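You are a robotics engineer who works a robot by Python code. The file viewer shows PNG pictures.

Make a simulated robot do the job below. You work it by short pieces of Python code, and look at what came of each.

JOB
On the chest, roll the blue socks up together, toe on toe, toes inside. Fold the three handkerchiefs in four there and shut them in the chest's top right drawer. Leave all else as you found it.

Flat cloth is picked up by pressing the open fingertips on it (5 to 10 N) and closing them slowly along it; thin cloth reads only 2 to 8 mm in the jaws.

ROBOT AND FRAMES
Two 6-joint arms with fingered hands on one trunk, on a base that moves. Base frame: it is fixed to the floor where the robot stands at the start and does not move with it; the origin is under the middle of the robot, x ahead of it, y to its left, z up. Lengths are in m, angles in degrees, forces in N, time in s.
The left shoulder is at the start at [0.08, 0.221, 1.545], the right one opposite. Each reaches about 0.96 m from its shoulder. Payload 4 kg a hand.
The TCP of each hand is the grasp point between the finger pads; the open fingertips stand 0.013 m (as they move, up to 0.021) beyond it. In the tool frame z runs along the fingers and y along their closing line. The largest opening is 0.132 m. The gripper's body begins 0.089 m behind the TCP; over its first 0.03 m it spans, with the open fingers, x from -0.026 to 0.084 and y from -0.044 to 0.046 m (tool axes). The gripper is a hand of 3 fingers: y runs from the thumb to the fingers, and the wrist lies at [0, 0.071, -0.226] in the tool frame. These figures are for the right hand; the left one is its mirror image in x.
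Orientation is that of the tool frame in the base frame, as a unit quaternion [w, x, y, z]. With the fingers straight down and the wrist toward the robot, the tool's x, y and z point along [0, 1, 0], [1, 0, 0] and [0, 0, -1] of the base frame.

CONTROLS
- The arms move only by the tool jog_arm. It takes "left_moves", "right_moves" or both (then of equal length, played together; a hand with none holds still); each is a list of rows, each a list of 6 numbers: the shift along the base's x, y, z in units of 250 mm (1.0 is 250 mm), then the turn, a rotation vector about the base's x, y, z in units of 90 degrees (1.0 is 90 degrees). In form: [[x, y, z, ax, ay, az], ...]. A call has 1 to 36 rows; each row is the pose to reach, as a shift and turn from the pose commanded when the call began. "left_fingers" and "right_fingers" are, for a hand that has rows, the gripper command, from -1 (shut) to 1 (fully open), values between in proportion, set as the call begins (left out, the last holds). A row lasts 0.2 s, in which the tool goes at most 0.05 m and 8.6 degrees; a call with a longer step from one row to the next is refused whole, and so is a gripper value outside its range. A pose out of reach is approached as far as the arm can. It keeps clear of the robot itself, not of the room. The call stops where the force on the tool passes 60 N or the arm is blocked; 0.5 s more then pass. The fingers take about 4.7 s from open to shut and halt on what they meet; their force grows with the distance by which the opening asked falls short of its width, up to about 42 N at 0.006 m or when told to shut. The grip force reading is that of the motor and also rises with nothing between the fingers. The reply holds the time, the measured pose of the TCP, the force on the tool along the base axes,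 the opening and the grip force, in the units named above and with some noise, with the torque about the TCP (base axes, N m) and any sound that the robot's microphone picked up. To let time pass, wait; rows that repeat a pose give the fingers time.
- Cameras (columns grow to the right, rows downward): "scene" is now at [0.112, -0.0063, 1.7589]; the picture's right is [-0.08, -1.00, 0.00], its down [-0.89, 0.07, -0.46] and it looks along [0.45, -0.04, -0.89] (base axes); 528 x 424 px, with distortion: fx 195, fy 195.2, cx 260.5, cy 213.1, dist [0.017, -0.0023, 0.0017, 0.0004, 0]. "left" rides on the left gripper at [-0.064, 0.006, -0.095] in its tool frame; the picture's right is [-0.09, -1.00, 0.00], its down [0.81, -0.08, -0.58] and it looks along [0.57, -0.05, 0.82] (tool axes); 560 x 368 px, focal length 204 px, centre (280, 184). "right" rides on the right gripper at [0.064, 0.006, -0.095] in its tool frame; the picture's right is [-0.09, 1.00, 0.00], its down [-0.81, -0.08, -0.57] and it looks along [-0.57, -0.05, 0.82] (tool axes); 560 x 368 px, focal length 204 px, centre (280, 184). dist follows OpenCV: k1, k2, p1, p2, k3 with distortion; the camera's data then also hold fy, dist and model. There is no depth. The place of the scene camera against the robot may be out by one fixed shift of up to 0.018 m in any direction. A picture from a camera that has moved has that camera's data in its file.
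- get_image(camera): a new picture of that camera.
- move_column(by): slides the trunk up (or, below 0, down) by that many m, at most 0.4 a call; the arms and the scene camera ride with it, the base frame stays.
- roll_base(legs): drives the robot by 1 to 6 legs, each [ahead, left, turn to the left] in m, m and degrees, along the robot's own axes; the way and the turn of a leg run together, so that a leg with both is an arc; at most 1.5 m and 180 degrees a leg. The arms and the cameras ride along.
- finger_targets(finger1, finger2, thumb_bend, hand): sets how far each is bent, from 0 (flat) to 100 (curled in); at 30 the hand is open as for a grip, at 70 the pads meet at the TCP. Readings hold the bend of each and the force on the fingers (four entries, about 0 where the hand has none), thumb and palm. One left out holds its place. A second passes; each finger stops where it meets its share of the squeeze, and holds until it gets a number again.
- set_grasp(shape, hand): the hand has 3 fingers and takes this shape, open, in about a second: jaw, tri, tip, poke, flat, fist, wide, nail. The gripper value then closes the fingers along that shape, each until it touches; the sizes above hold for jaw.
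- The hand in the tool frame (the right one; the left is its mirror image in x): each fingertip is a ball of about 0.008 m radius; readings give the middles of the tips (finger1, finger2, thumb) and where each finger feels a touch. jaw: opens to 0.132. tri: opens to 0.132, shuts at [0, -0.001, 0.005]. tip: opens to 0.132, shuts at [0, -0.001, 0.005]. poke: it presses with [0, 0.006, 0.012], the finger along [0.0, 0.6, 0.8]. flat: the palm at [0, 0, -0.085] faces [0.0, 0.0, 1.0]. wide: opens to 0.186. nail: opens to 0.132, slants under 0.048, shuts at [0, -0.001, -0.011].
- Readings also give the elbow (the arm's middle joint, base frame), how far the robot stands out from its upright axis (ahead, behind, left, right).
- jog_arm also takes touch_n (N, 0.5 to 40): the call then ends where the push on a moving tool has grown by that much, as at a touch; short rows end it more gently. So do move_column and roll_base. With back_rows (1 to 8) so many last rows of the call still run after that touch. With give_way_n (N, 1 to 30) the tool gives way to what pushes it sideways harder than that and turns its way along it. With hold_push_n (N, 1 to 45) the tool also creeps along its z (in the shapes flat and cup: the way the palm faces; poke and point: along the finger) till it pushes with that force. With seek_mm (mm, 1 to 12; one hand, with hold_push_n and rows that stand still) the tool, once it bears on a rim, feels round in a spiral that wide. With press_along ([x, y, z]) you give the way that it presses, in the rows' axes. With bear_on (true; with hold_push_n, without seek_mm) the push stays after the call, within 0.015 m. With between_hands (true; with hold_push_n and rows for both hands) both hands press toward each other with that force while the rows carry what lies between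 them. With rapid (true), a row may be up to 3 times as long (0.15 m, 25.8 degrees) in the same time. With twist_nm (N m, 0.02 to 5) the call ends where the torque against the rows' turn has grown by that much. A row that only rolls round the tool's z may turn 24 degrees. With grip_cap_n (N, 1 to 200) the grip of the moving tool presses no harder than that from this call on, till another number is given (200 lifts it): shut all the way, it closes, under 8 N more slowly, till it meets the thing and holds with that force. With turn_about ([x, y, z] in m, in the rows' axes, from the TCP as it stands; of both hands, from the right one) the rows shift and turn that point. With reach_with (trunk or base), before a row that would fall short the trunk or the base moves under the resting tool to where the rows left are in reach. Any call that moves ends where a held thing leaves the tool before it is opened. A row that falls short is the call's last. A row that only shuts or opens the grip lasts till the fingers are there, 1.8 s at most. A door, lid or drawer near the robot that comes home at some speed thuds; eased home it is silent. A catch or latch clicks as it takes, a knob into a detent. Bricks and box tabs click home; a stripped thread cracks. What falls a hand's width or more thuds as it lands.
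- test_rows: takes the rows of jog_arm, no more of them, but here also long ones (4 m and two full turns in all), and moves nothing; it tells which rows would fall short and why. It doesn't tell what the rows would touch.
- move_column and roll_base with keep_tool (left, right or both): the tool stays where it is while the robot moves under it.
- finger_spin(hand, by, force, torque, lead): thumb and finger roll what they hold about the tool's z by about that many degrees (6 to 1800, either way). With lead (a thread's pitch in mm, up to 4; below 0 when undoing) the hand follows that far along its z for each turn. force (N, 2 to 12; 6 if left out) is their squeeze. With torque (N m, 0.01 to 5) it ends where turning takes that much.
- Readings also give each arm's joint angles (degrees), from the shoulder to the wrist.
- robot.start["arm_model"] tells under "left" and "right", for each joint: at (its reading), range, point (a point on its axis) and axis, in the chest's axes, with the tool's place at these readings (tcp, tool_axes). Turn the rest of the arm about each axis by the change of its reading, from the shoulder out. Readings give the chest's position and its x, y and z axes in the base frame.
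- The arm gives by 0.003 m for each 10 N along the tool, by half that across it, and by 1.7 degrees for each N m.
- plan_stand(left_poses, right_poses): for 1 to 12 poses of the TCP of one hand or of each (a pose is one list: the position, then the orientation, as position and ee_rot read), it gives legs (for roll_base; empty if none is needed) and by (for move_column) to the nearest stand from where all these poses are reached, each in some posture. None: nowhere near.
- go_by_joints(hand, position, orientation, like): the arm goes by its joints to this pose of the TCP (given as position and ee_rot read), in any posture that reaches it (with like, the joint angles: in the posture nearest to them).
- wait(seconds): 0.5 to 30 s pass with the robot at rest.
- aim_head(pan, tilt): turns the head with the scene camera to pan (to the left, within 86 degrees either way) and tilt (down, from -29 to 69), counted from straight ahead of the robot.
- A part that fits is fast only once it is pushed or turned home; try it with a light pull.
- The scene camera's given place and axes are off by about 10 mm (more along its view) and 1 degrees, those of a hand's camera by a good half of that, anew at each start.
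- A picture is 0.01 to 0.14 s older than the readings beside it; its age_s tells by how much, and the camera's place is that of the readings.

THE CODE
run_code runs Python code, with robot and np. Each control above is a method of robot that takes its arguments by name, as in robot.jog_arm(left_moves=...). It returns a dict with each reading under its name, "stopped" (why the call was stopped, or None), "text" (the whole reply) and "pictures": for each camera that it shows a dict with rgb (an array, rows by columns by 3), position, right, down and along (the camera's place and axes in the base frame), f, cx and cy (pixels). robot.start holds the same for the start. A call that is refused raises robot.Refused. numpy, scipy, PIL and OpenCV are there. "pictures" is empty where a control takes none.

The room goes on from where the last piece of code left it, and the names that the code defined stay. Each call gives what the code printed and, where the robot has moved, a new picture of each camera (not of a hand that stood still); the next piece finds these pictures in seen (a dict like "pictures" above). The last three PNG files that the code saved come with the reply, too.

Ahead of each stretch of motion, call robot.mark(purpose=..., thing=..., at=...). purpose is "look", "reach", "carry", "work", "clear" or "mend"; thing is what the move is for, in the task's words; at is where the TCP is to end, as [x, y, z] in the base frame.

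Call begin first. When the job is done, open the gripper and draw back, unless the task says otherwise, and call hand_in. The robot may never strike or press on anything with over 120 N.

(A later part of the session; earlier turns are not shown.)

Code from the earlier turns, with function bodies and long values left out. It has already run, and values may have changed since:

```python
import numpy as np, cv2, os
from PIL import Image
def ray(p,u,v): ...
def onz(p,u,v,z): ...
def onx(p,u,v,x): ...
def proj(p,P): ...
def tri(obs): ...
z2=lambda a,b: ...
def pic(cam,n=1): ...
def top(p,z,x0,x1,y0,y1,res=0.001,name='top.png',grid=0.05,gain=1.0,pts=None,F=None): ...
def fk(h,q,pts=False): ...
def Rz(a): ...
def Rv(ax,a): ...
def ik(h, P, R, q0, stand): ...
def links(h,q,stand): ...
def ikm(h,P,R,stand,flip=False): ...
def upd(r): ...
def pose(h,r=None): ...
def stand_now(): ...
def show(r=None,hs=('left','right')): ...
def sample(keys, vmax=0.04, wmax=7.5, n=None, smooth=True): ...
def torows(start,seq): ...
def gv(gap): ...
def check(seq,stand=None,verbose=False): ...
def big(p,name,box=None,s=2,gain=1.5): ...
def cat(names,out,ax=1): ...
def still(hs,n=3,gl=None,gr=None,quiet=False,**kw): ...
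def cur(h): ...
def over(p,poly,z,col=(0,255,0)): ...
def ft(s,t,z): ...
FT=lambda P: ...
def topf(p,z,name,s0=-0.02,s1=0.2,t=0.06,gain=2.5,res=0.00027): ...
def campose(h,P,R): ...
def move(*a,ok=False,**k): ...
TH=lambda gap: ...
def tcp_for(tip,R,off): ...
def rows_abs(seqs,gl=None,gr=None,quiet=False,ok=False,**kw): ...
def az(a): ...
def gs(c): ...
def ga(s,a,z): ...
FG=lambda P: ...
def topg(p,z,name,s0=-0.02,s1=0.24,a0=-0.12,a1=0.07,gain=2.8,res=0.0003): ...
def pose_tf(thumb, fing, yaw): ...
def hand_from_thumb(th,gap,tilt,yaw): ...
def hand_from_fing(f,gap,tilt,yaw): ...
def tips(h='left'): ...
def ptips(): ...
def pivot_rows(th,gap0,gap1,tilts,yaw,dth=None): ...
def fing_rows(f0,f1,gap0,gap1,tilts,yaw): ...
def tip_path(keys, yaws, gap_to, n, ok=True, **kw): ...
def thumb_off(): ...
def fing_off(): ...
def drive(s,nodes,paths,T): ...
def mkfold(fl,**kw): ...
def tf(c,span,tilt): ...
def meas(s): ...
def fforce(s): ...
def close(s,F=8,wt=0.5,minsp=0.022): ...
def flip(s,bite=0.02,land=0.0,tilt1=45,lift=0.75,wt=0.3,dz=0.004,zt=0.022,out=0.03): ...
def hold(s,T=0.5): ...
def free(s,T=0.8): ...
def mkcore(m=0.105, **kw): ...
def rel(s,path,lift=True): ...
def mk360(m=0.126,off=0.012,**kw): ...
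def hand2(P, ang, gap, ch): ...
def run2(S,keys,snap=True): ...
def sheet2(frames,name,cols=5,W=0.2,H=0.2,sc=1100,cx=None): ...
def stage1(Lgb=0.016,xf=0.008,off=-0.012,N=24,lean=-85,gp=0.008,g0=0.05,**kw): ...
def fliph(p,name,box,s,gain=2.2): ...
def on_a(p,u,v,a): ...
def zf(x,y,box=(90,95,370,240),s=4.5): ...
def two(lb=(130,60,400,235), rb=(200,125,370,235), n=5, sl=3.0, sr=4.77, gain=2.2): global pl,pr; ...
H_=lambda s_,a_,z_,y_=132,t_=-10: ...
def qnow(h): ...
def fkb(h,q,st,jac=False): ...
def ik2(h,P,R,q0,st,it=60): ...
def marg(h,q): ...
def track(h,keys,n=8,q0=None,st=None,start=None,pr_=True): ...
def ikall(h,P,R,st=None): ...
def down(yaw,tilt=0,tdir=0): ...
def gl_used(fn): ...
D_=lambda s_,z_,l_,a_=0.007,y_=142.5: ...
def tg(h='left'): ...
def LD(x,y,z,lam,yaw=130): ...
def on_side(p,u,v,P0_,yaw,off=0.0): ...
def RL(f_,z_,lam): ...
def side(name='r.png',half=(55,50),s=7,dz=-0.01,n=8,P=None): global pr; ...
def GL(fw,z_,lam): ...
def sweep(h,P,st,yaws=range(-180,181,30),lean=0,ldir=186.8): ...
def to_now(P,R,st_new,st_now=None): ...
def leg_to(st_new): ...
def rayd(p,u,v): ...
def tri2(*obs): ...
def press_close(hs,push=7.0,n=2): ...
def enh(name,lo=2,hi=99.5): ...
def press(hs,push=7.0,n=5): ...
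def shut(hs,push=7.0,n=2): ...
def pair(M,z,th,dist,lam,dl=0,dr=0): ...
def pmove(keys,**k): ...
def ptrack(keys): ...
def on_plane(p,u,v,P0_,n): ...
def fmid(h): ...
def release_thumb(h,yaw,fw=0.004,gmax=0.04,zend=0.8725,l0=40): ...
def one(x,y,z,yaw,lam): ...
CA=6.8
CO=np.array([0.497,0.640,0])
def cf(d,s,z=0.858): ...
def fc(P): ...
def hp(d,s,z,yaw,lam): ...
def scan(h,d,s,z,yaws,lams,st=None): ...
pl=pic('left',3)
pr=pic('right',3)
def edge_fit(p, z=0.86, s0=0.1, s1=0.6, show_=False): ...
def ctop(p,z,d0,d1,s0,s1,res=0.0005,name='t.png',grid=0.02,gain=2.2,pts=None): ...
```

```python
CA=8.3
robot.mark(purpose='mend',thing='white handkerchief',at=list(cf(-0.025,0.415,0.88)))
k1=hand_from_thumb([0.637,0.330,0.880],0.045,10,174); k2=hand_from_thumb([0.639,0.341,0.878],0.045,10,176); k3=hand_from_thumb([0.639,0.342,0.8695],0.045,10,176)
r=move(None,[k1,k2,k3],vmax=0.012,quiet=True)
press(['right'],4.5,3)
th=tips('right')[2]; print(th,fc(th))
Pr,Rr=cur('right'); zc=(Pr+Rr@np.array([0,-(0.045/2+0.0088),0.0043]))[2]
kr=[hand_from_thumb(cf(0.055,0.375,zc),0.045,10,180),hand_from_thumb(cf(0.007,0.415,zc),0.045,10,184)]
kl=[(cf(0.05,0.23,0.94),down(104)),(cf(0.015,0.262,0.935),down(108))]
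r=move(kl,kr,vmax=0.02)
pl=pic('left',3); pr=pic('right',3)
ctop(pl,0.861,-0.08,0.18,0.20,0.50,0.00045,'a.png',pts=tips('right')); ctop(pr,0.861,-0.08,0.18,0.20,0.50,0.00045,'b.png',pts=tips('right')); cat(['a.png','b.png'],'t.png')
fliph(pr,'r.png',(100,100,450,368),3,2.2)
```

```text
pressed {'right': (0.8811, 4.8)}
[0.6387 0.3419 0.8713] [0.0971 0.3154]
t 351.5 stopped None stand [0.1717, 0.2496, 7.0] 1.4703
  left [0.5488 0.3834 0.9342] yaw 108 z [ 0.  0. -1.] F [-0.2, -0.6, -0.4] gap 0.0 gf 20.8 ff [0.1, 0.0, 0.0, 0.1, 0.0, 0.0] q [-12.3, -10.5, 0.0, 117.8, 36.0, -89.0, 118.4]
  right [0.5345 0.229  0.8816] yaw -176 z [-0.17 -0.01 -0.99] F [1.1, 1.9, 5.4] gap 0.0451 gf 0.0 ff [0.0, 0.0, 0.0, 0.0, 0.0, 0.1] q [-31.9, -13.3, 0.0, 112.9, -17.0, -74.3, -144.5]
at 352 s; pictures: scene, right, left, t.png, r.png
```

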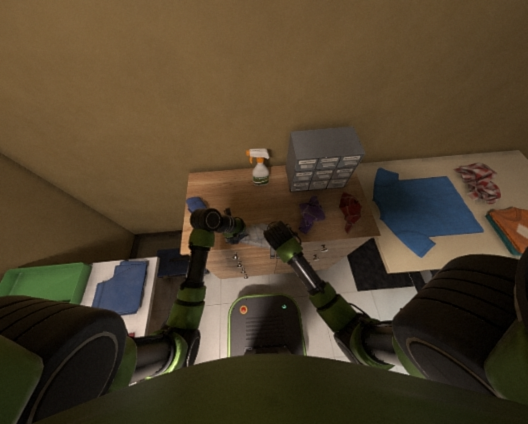

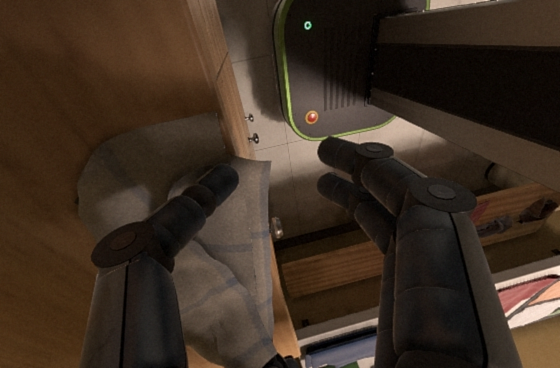

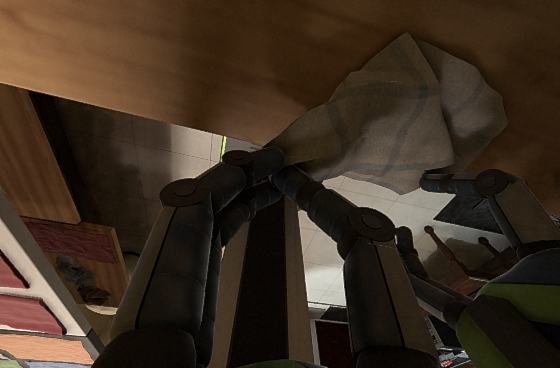

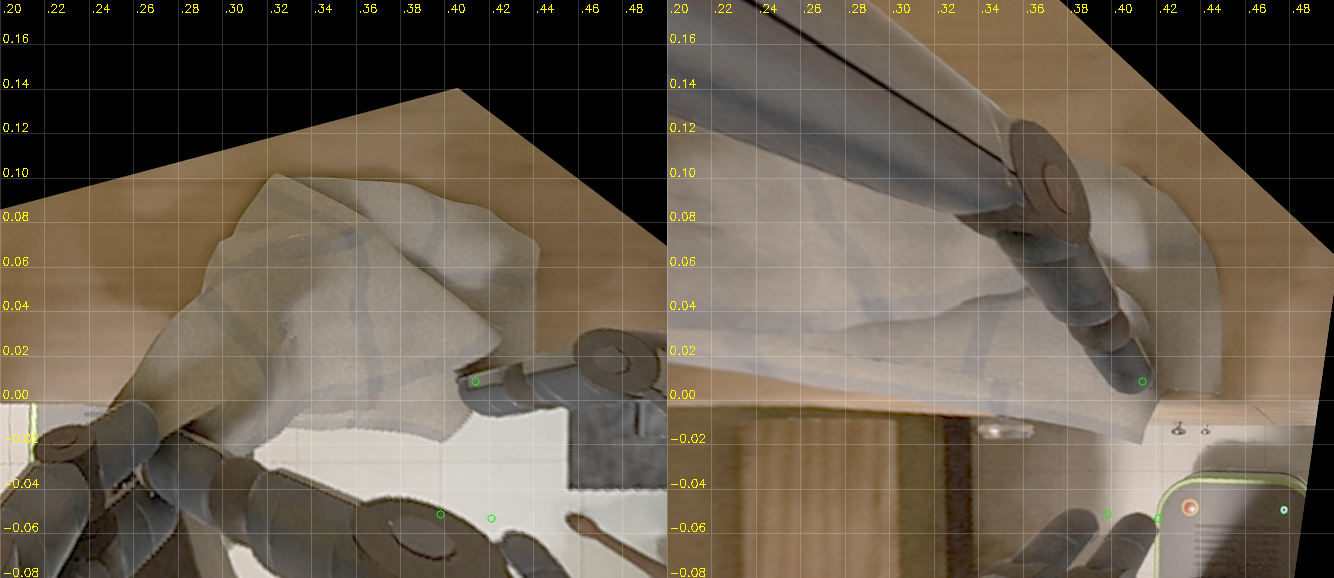

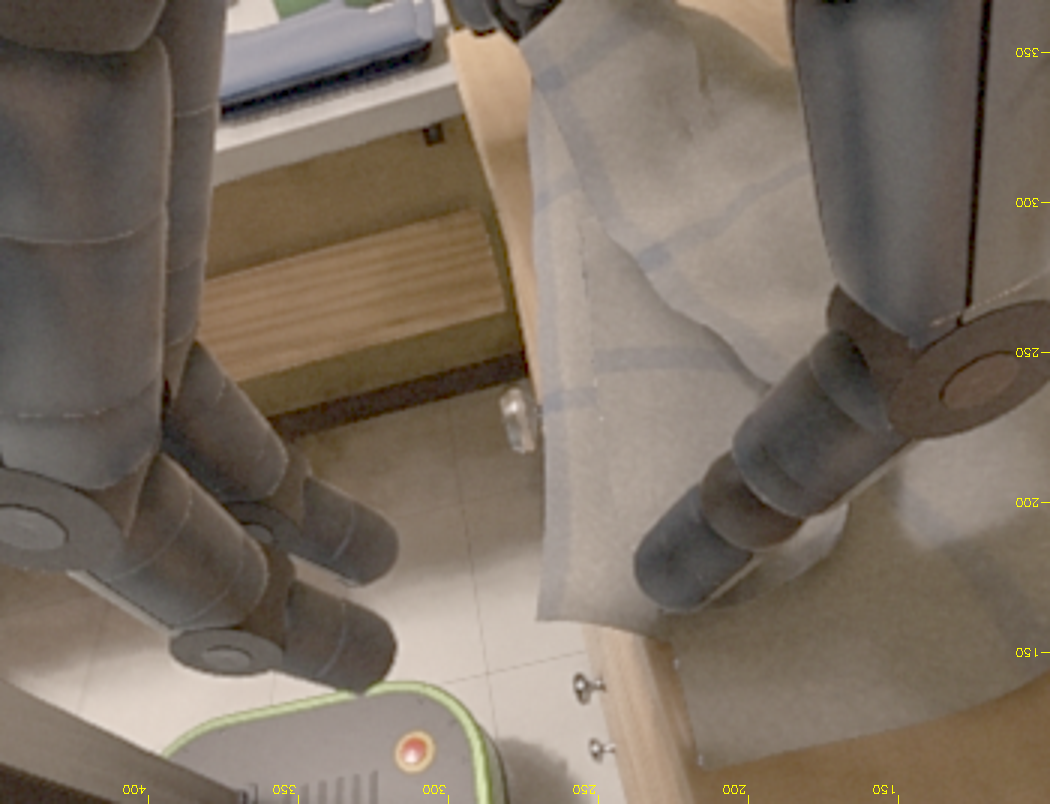

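```python
def qp(d,s,z,yaw,lam):
    # pose from the pinch point (middle of the tip balls), chest frame
    P,R=hp(d,s,z,yaw,lam); return (P-R@np.array([0,0,0.005]),R)
Pr,Rr=cur('right')
k0=(Pr-0.005*az(CA),Rr)
ks=[k0,qp(-0.026,0.408,0.884,176,5),qp(-0.019,0.399,0.873,176,30),qp(-0.008,0.395,0.8635,176,56)]
track('right',ks);
robot.mark(purpose='mend',thing='white handkerchief',at=list(ks[-1][0]))
r=move(None,ks,gr=0.054,vmax=0.012)
pr=pic('right',3); pl=pic('left',2)
big(pr,'r.png',(130,60,430,300),3.5,2.2); big(pl,'l.png',(330,100,560,300),4,2.2)
print([np.r_[fc(t),t[2]].round(4) for t in tips('right')])
```

```text
right [0.529 0.228 0.88 ] [ -32  -14  113  -17  -75 -144] err 0.000 dq 1 margin 28 elbow [0.23 0.01 1.1 ] wrist [0.5  0.23 1.11]
   right [0.53  0.232 0.889] [ -41  -20  117  -33  -65 -131] err 0.000 dq 2 margin 29 elbow [ 0.21 -0.03  1.11] wrist [0.44 0.23 1.11]
   right [0.533 0.242 0.877] [-58 -25 109 -71 -60 -94] err 0.000 dq 5 margin 30 elbow [ 0.22 -0.07  1.12] wrist [0.36 0.23 1.04]
   right [0.542 0.248 0.866] [ -70  -21   87 -103  -77  -64] err 0.000 dq 5 margin 37 elbow [ 0.25 -0.06  1.11] wrist [0.32 0.23 0.93]
t 354.3 stopped None stand [0.1718, 0.2496, 7.0] 1.4703
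  right [0.541  0.2471 0.866 ] yaw -175 z [ 0.83  0.06 -0.56] F [0.5, 0.4, 0.7] gap 0.0546 gf 0.1 ff [0.0, 0.1, 0.0, 0.0, 0.1, 0.0] q [-70.9, -21.6, 0.0, 87.7, -102.4, -77.5, -63.9]
[array([-0.03  ,  0.4062,  0.8338]), array([-0.0282,  0.3821,  0.8336]), array([0.0091, 0.3963, 0.8935])]
at 354 s; pictures: scene, right, r.png, l.png
```

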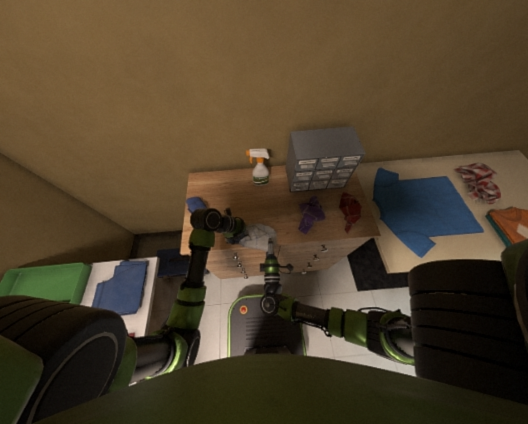

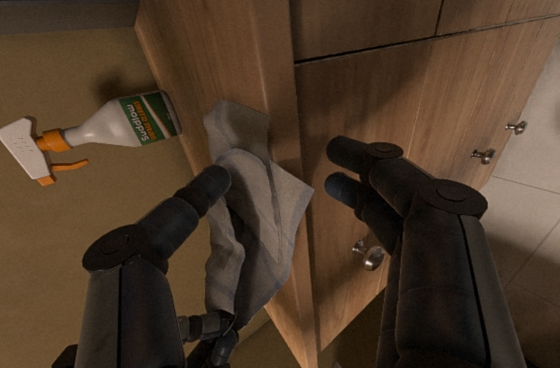

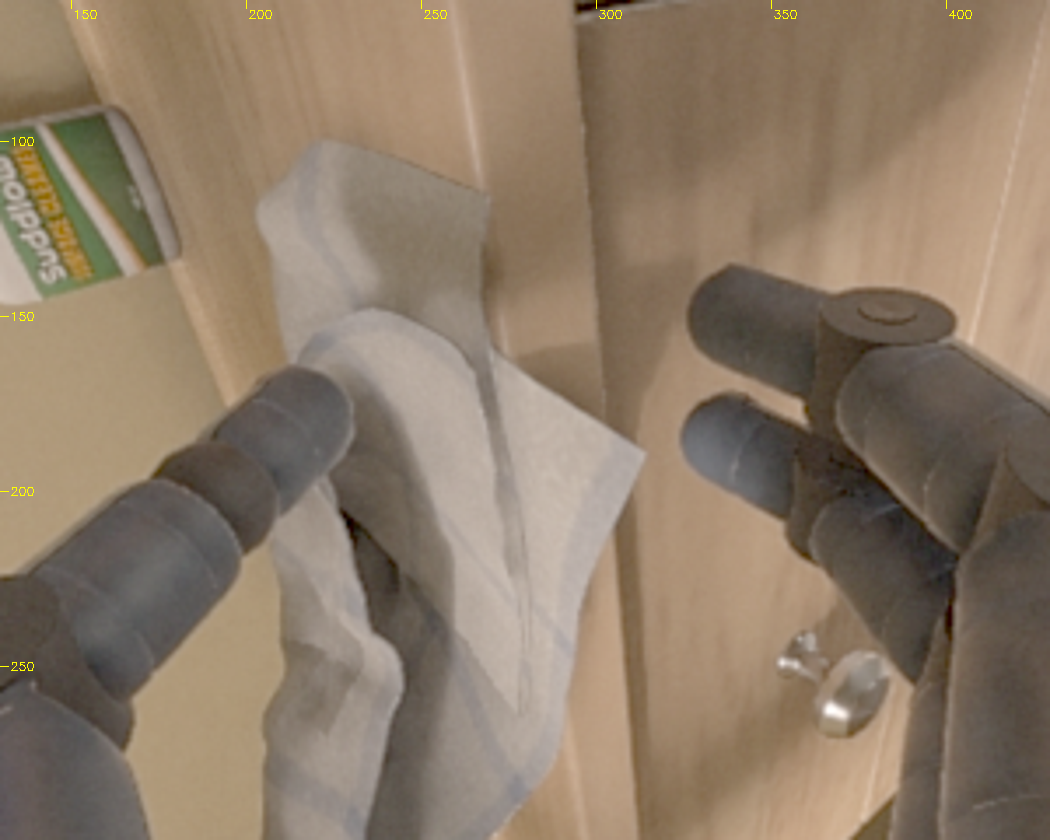

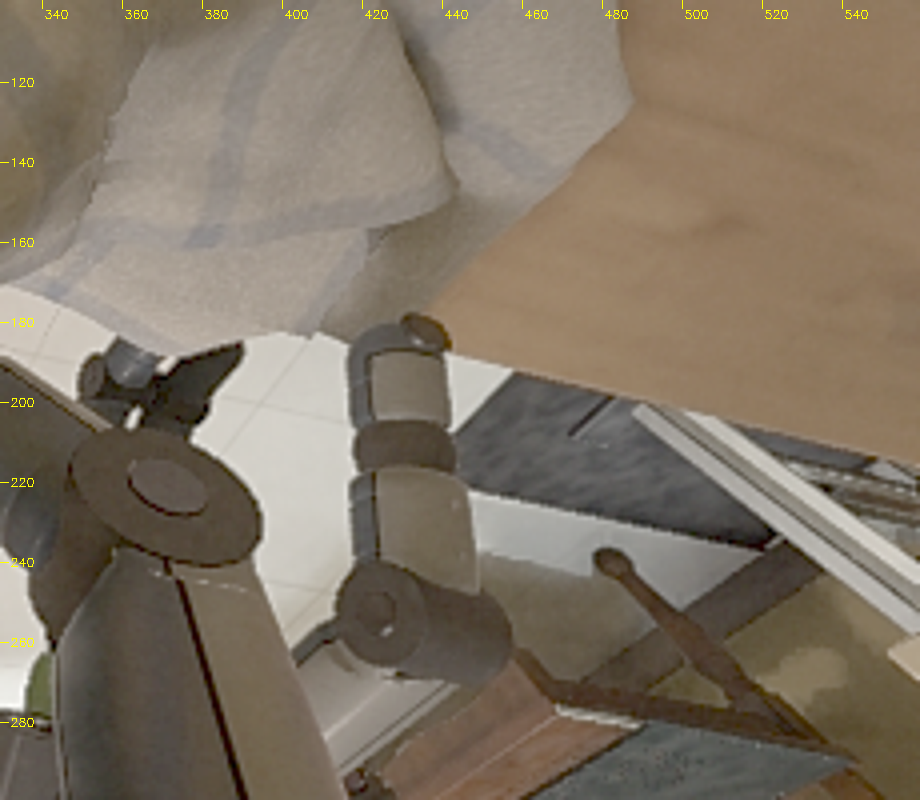

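```python
def c3(P): return np.r_[fc(P),P[2]].round(4)
t=tri2((pr,314.3,190),(pl,375,188.7)); print(t)
for nm,(u,v) in dict(sideedge=(271,160),Dcorner=(271,165),nearedge=(292,240),A=(269,117),edge=(263,90)).items(): print(nm,c3(onz(pr,u,v,0.862)))
print([c3(t) for t in tips('right')])
big(pl,'l.png',(330,150,450,220),9,2.2)
```

```text
(array([0.5281, 0.2585, 0.8487]), [0.0025, 0.0025])
sideedge [0.0003 0.4006 0.862 ]
Dcorner [0.0014 0.3969 0.862 ]
nearedge [-0.0111  0.3416  0.862 ]
A [-0.0054  0.4267  0.862 ]
edge [-0.0036  0.4394  0.862 ]
[array([-0.03  ,  0.4062,  0.8338]), array([-0.0282,  0.3821,  0.8336]), array([0.0091, 0.3963, 0.8935])]
at 354 s; pictures: l.png
```

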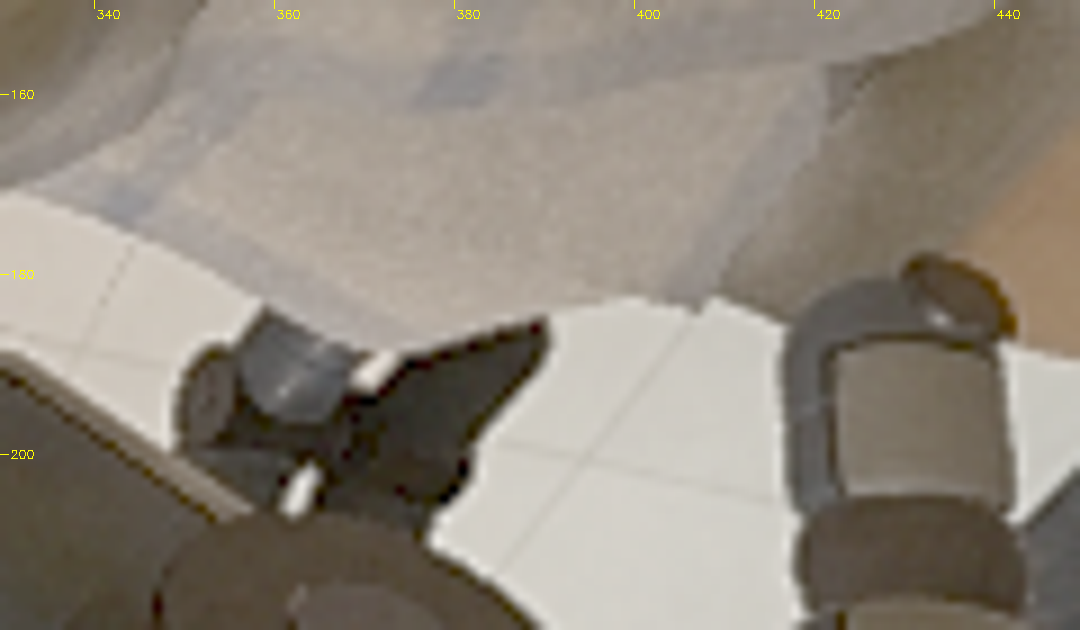

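```python
k=qp(-0.0115,0.373,0.8615,176,56)
r=move(None,[k],gr=0.0,vmax=0.008,hold=7)
pr=pic('right',3); pl=pic('left',2)
big(pr,'r.png',(130,60,430,300),3.5,2.2)
print([c3(t) for t in tips('right')])
```

```text
t 357.1 stopped None stand [0.1717, 0.2496, 7.0] 1.4703
  right [0.5345 0.2678 0.8637] yaw -176 z [ 0.82  0.06 -0.56] F [0.5, 0.4, 0.8] gap 0.0 gf 14.3 ff [0.2, 0.0, 0.0, 0.0, 0.0, 0.0] q [-73.7, -18.8, 0.0, 85.4, -100.9, -79.9, -65.1]
[array([-0.014 ,  0.3857,  0.8581]), array([-0.0141,  0.3614,  0.8564]), array([-0.0067,  0.3743,  0.8685])]
at 358 s; pictures: scene, right, r.png
```

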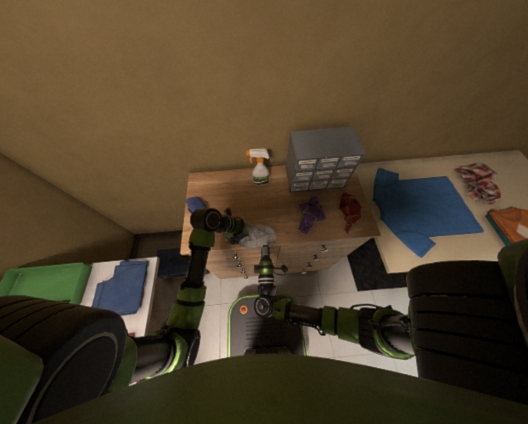

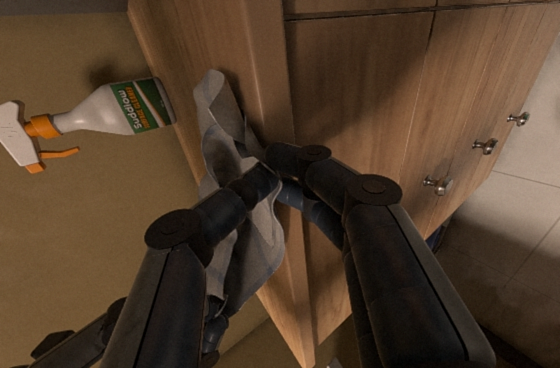

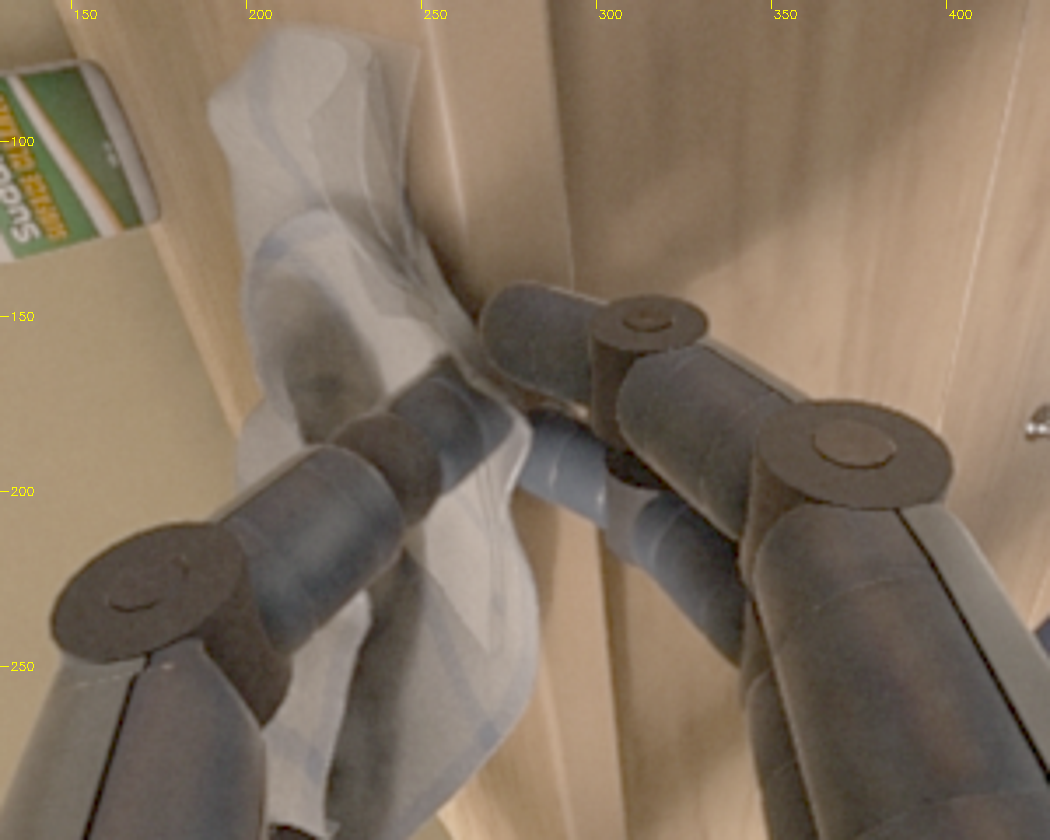

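```python
kl=[qp(0.04,0.245,0.99,108,15),qp(0.11,0.23,1.10,115,40)]
kr=[qp(0.03,0.405,0.96,176,54),qp(0.11,0.425,1.10,176,52)]
track('left',kl); track('right',kr)
robot.mark(purpose='mend',thing='white handkerchief',at=list(kr[-1][0]))
r=move(kl,kr,vmax=0.03)
pr=pic('right',2); pl=pic('left',2); ps=pic('scene',3)
big(pr,'r.png',None,2,2.2); big(pl,'l.png',None,2,2.2); big(ps,'s.png',(170,150,330,270),6,2.0)
```

```text
left [0.571 0.405 0.995] [  1 -10 123  51 -89 119] err 0.000 dq 2 margin 24 elbow [0.19 0.47 1.09] wrist [0.52 0.52 1.19]
   left [0.637 0.431 1.104] [ 14  -3 123  75 -85 122] err 0.000 dq 3 margin 23 elbow [0.23 0.48 1.09] wrist [0.53 0.6  1.23]
   right [0.581 0.243 0.963] [-58 -26 109 -98 -62 -80] err 0.000 dq 3 margin 36 elbow [ 0.22 -0.08  1.12] wrist [0.36 0.23 1.04]
   right [0.663 0.235 1.103] [ -39  -19  129  -71  -45 -117] err 0.000 dq 6 margin 18 elbow [ 0.21 -0.02  1.1 ] wrist [0.44 0.22 1.19]
t 360.5 stopped None stand [0.1718, 0.2496, 7.0] 1.4703
  left [0.6367 0.4294 1.1034] yaw 123 z [ 0.35 -0.54 -0.76] F [0.3, -7.2, -1.3] gap 0.0 gf 20.3 ff [0.0, 0.1, 0.1, 0.1, 0.1, 0.1] q [14.1, -3.7, 0.0, 123.6, 75.5, -84.7, 121.7]
  right [0.6624 0.2364 1.1032] yaw -175 z [ 0.79  0.07 -0.61] F [-0.5, 7.5, -0.3] gap 0.0 gf 19.8 ff [0.1, 0.1, 0.0, 0.0, 0.0, 0.1] q [-39.8, -19.7, 0.0, 129.8, -71.7, -44.6, -116.8]
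at 361 s; pictures: scene, right, left, r.png, l.png, s.png
```

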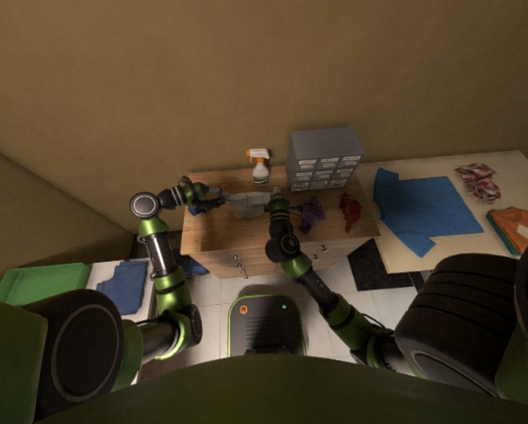

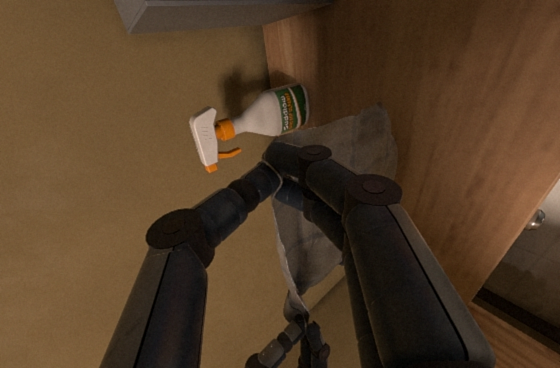

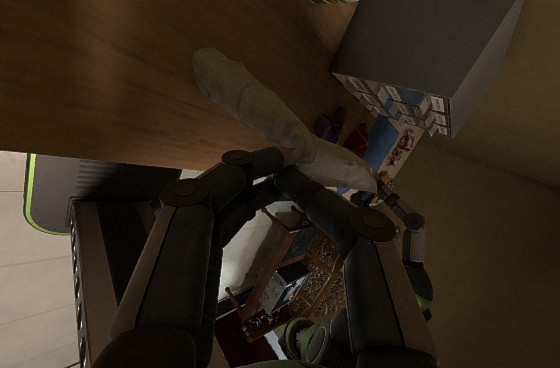

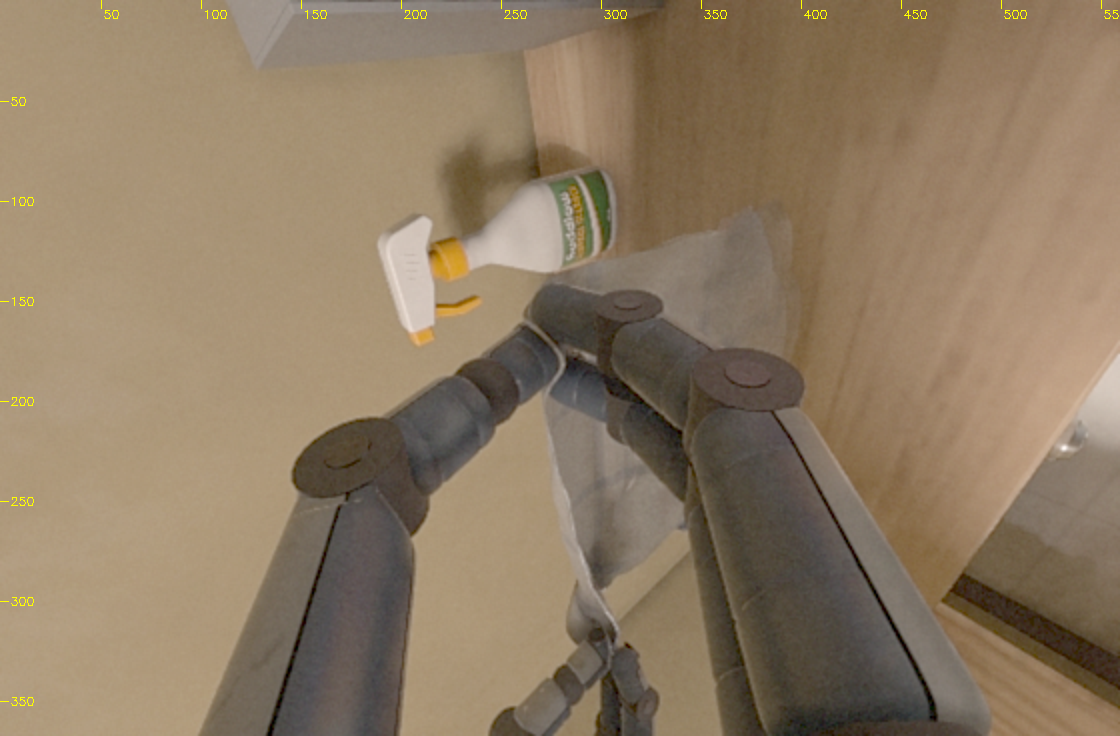

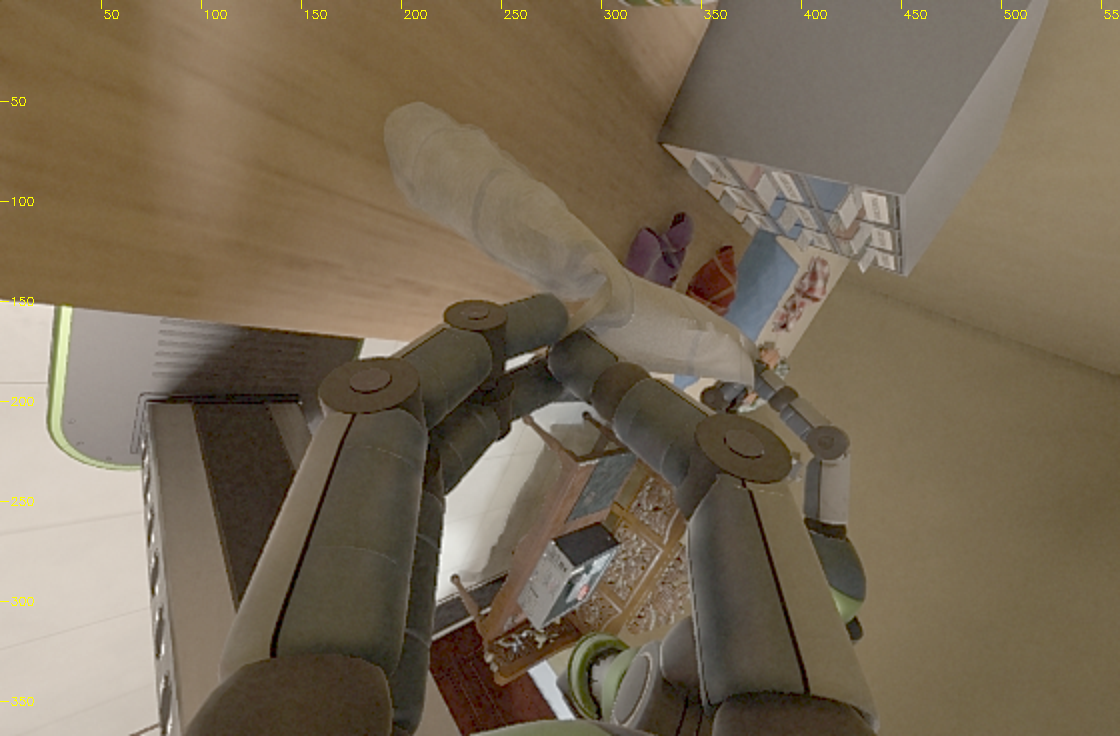

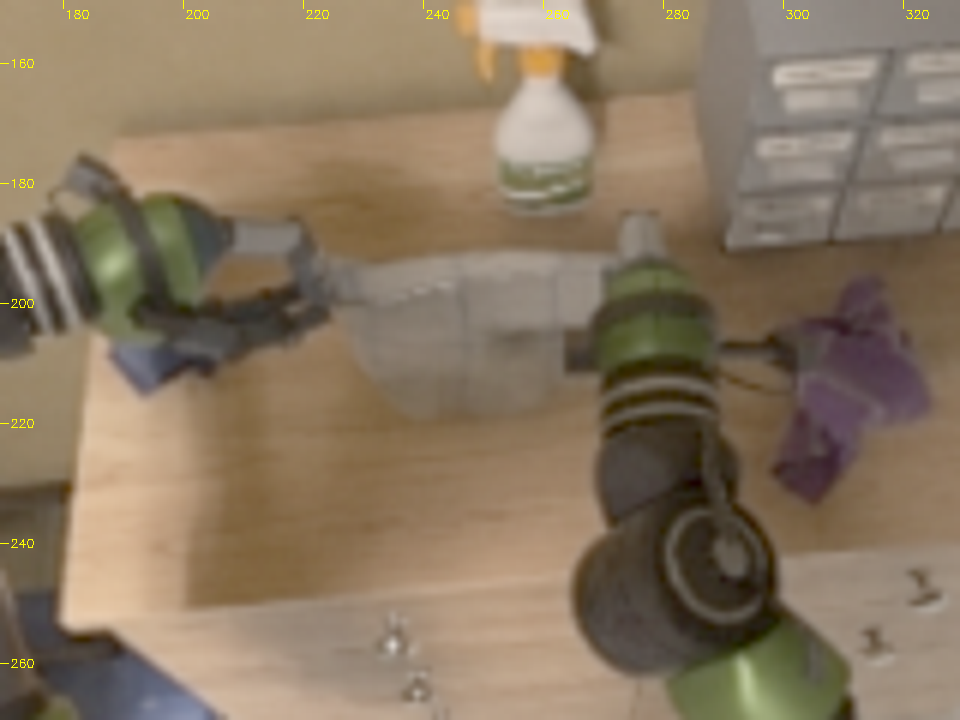

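```python
pr=pic('right',3); pl=pic('left',3); ps=pic('scene',5)
big(pr,'r.png',(230,80,420,350),4,2.2); enh('r.png',5); big(pl,'l.png',(170,30,430,230),4.5,2.2); enh('l.png',5); big(ps,'s.png',(205,170,295,235),11,2.0)
```

```text
at 362 s; pictures: r.png, l.png, s.png
```

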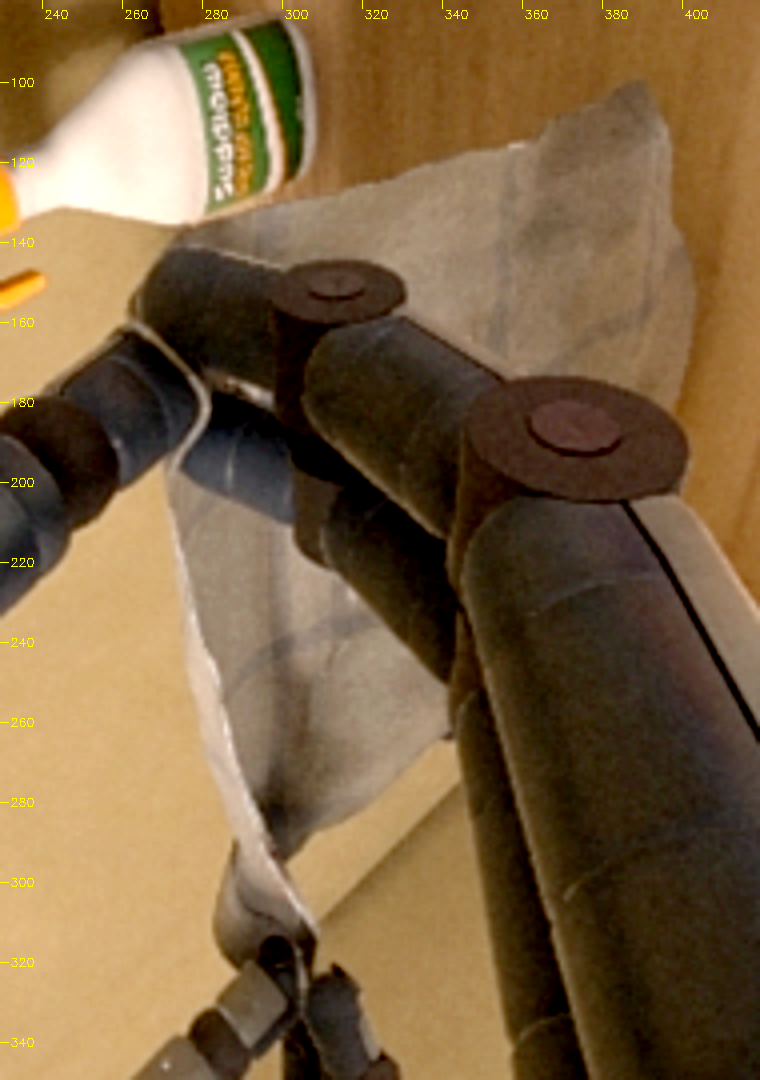

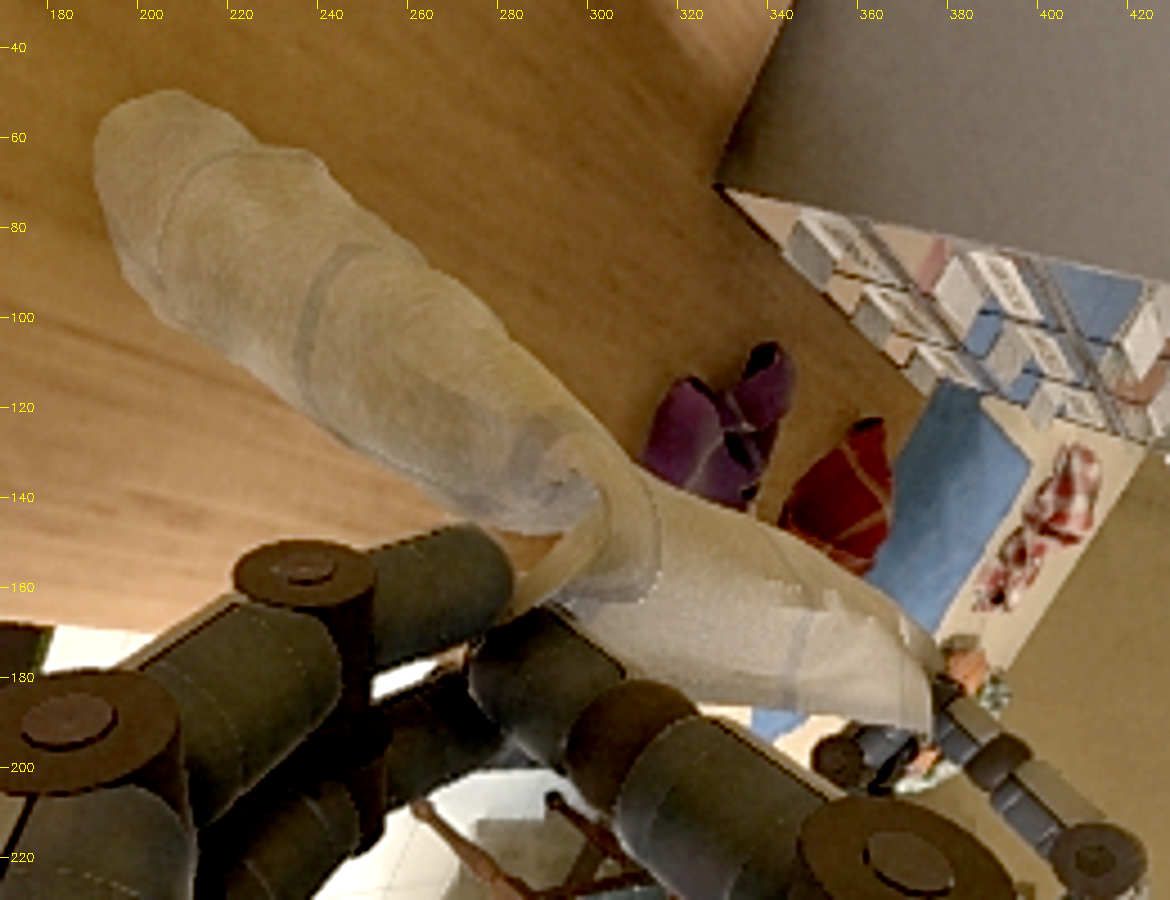

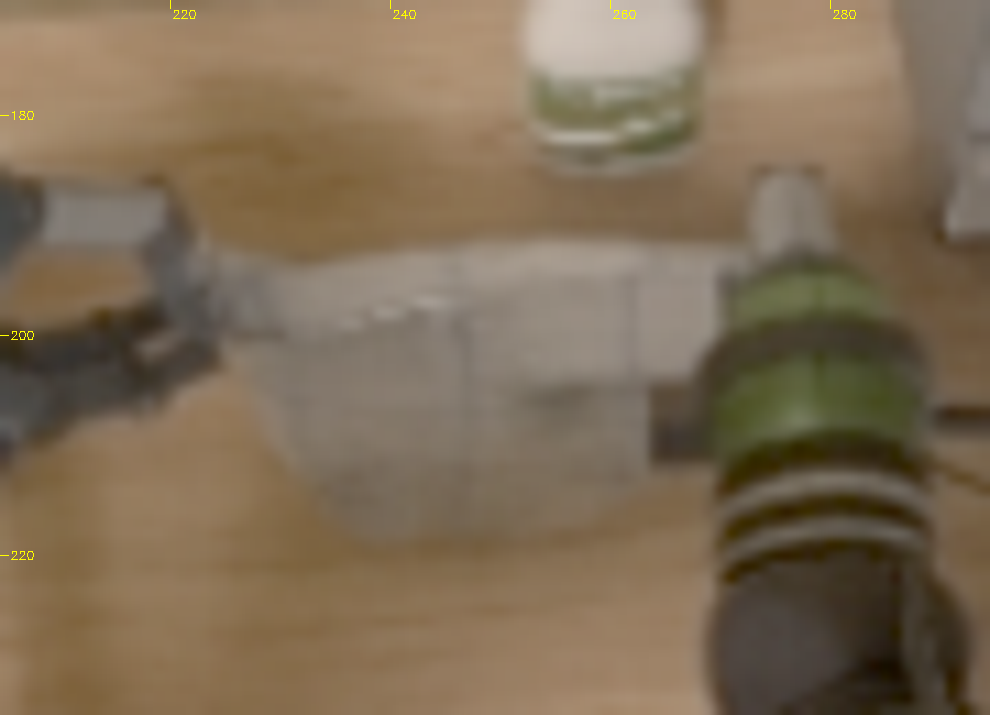

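```python
pl=pic('left',10); pr=pic('right',6)
big(pl,'l.png',(325,140,405,210),13,2.0); enh('l.png',10); big(pr,'r.png',(235,125,315,215),11,2.2); enh('r.png',2)
```

```text
at 362 s; pictures: l.png, r.png
```

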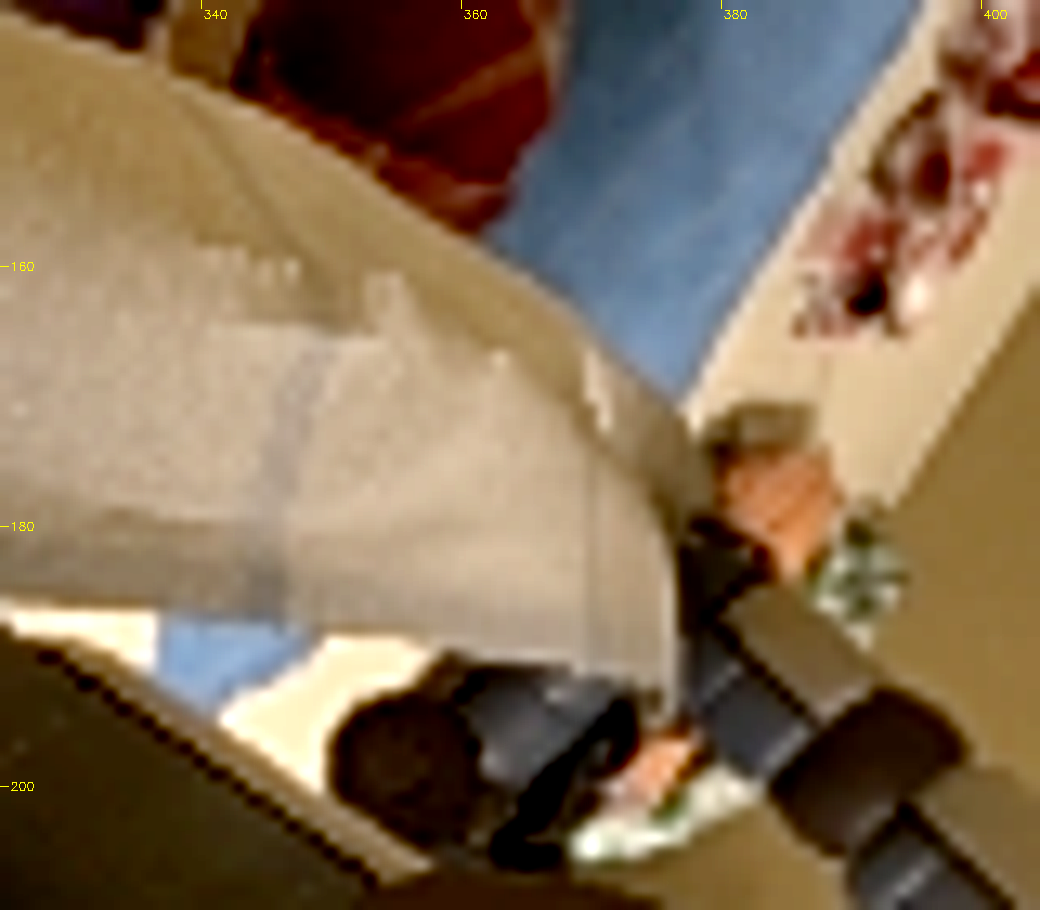

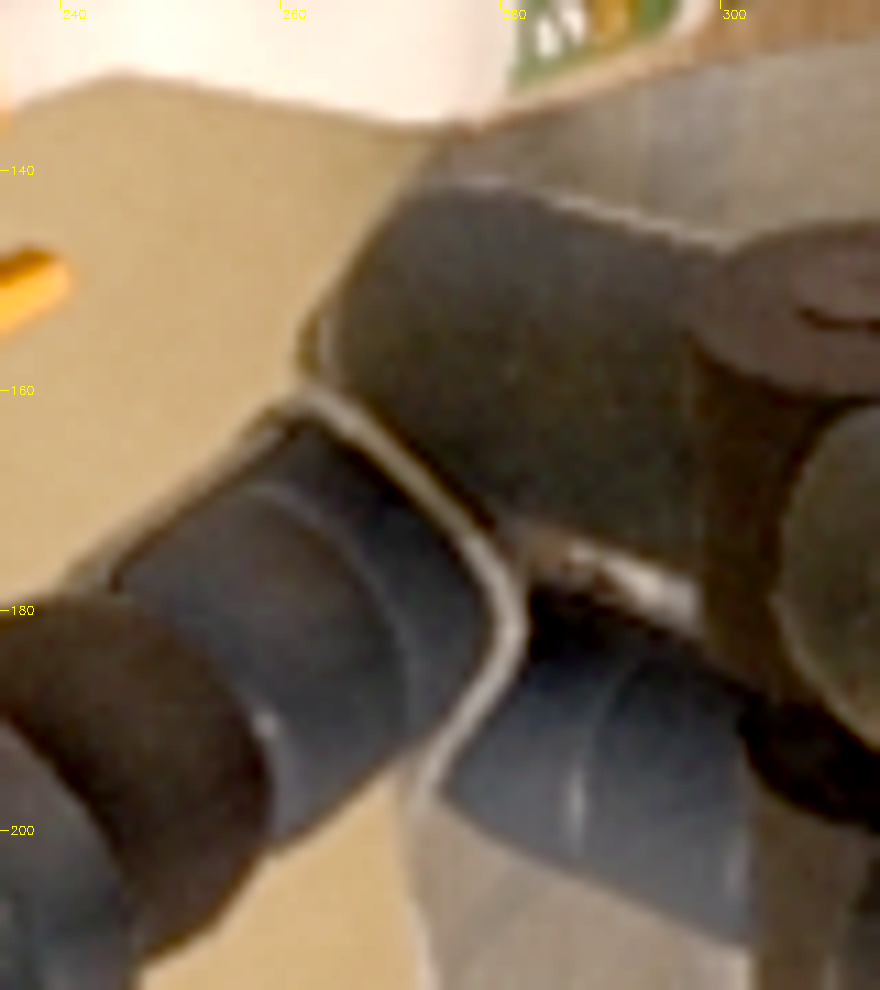

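```python
kl=[qp(0.11,0.24,1.11,115,42),qp(0.10,0.265,1.21,118,60)]
kr=[qp(0.11,0.425,1.10,176,52),qp(0.05,0.47,1.06,172,50)]
track('left',kl); track('right',kr)
robot.mark(purpose='mend',thing='white handkerchief',at=list(kl[-1][0]))
r=move(kl[:1],kr[:1],gr=0.05,vmax=0.02,hold=3,quiet=True)
r=move(kl[1:],kr[1:],vmax=0.03)
pr=pic('right',2); pl=pic('left',2); ps=pic('scene',3)
big(pr,'r.png',None,2,2.2); big(pl,'l.png',None,2,2.2); big(ps,'s.png',(170,150,330,270),6,2.0)
```

```text
left [0.639 0.421 1.114] [ 13  -4 124  76 -83 122] err 0.000 dq 0 margin 23 elbow [0.23 0.48 1.09] wrist [0.53 0.59 1.23]
   left [0.632 0.396 1.212] [ 13  -6 132  89 -71 125] err 0.000 dq 2 margin 15 elbow [0.21 0.48 1.09] wrist [0.5  0.58 1.26]
   right [0.663 0.235 1.103] [ -39  -19  129  -71  -45 -117] err 0.000 dq 1 margin 18 elbow [ 0.21 -0.02  1.1 ] wrist [0.44 0.22 1.19]
   right [0.61  0.182 1.063] [ -43  -31  131  -81  -50 -104] err 0.000 dq 2 margin 16 elbow [ 0.17 -0.08  1.13] wrist [0.39 0.18 1.15]
t 365.6 stopped None stand [0.1718, 0.2496, 7.0] 1.4703
  left [0.631  0.3958 1.2117] yaw 126 z [ 0.51 -0.7  -0.5 ] F [-1.8, -0.4, -2.8] gap 0.0 gf 19.8 ff [0.0, 0.0, 0.0, 0.0, 0.1, 0.0] q [13.6, -6.8, 0.0, 133.0, 88.6, -71.6, 125.1]
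  right [0.6099 0.1788 1.0613] yaw -180 z [ 0.76  0.   -0.64] F [0.4, 0.7, 0.3] gap 0.0504 gf 0.0 ff [0.1, 0.1, 0.0, 0.0, 0.1, 0.0] q [-42.7, -31.3, 0.0, 131.4, -81.5, -50.2, -103.1]
at 366 s; pictures: scene, right, left, r.png, l.png, s.png
```

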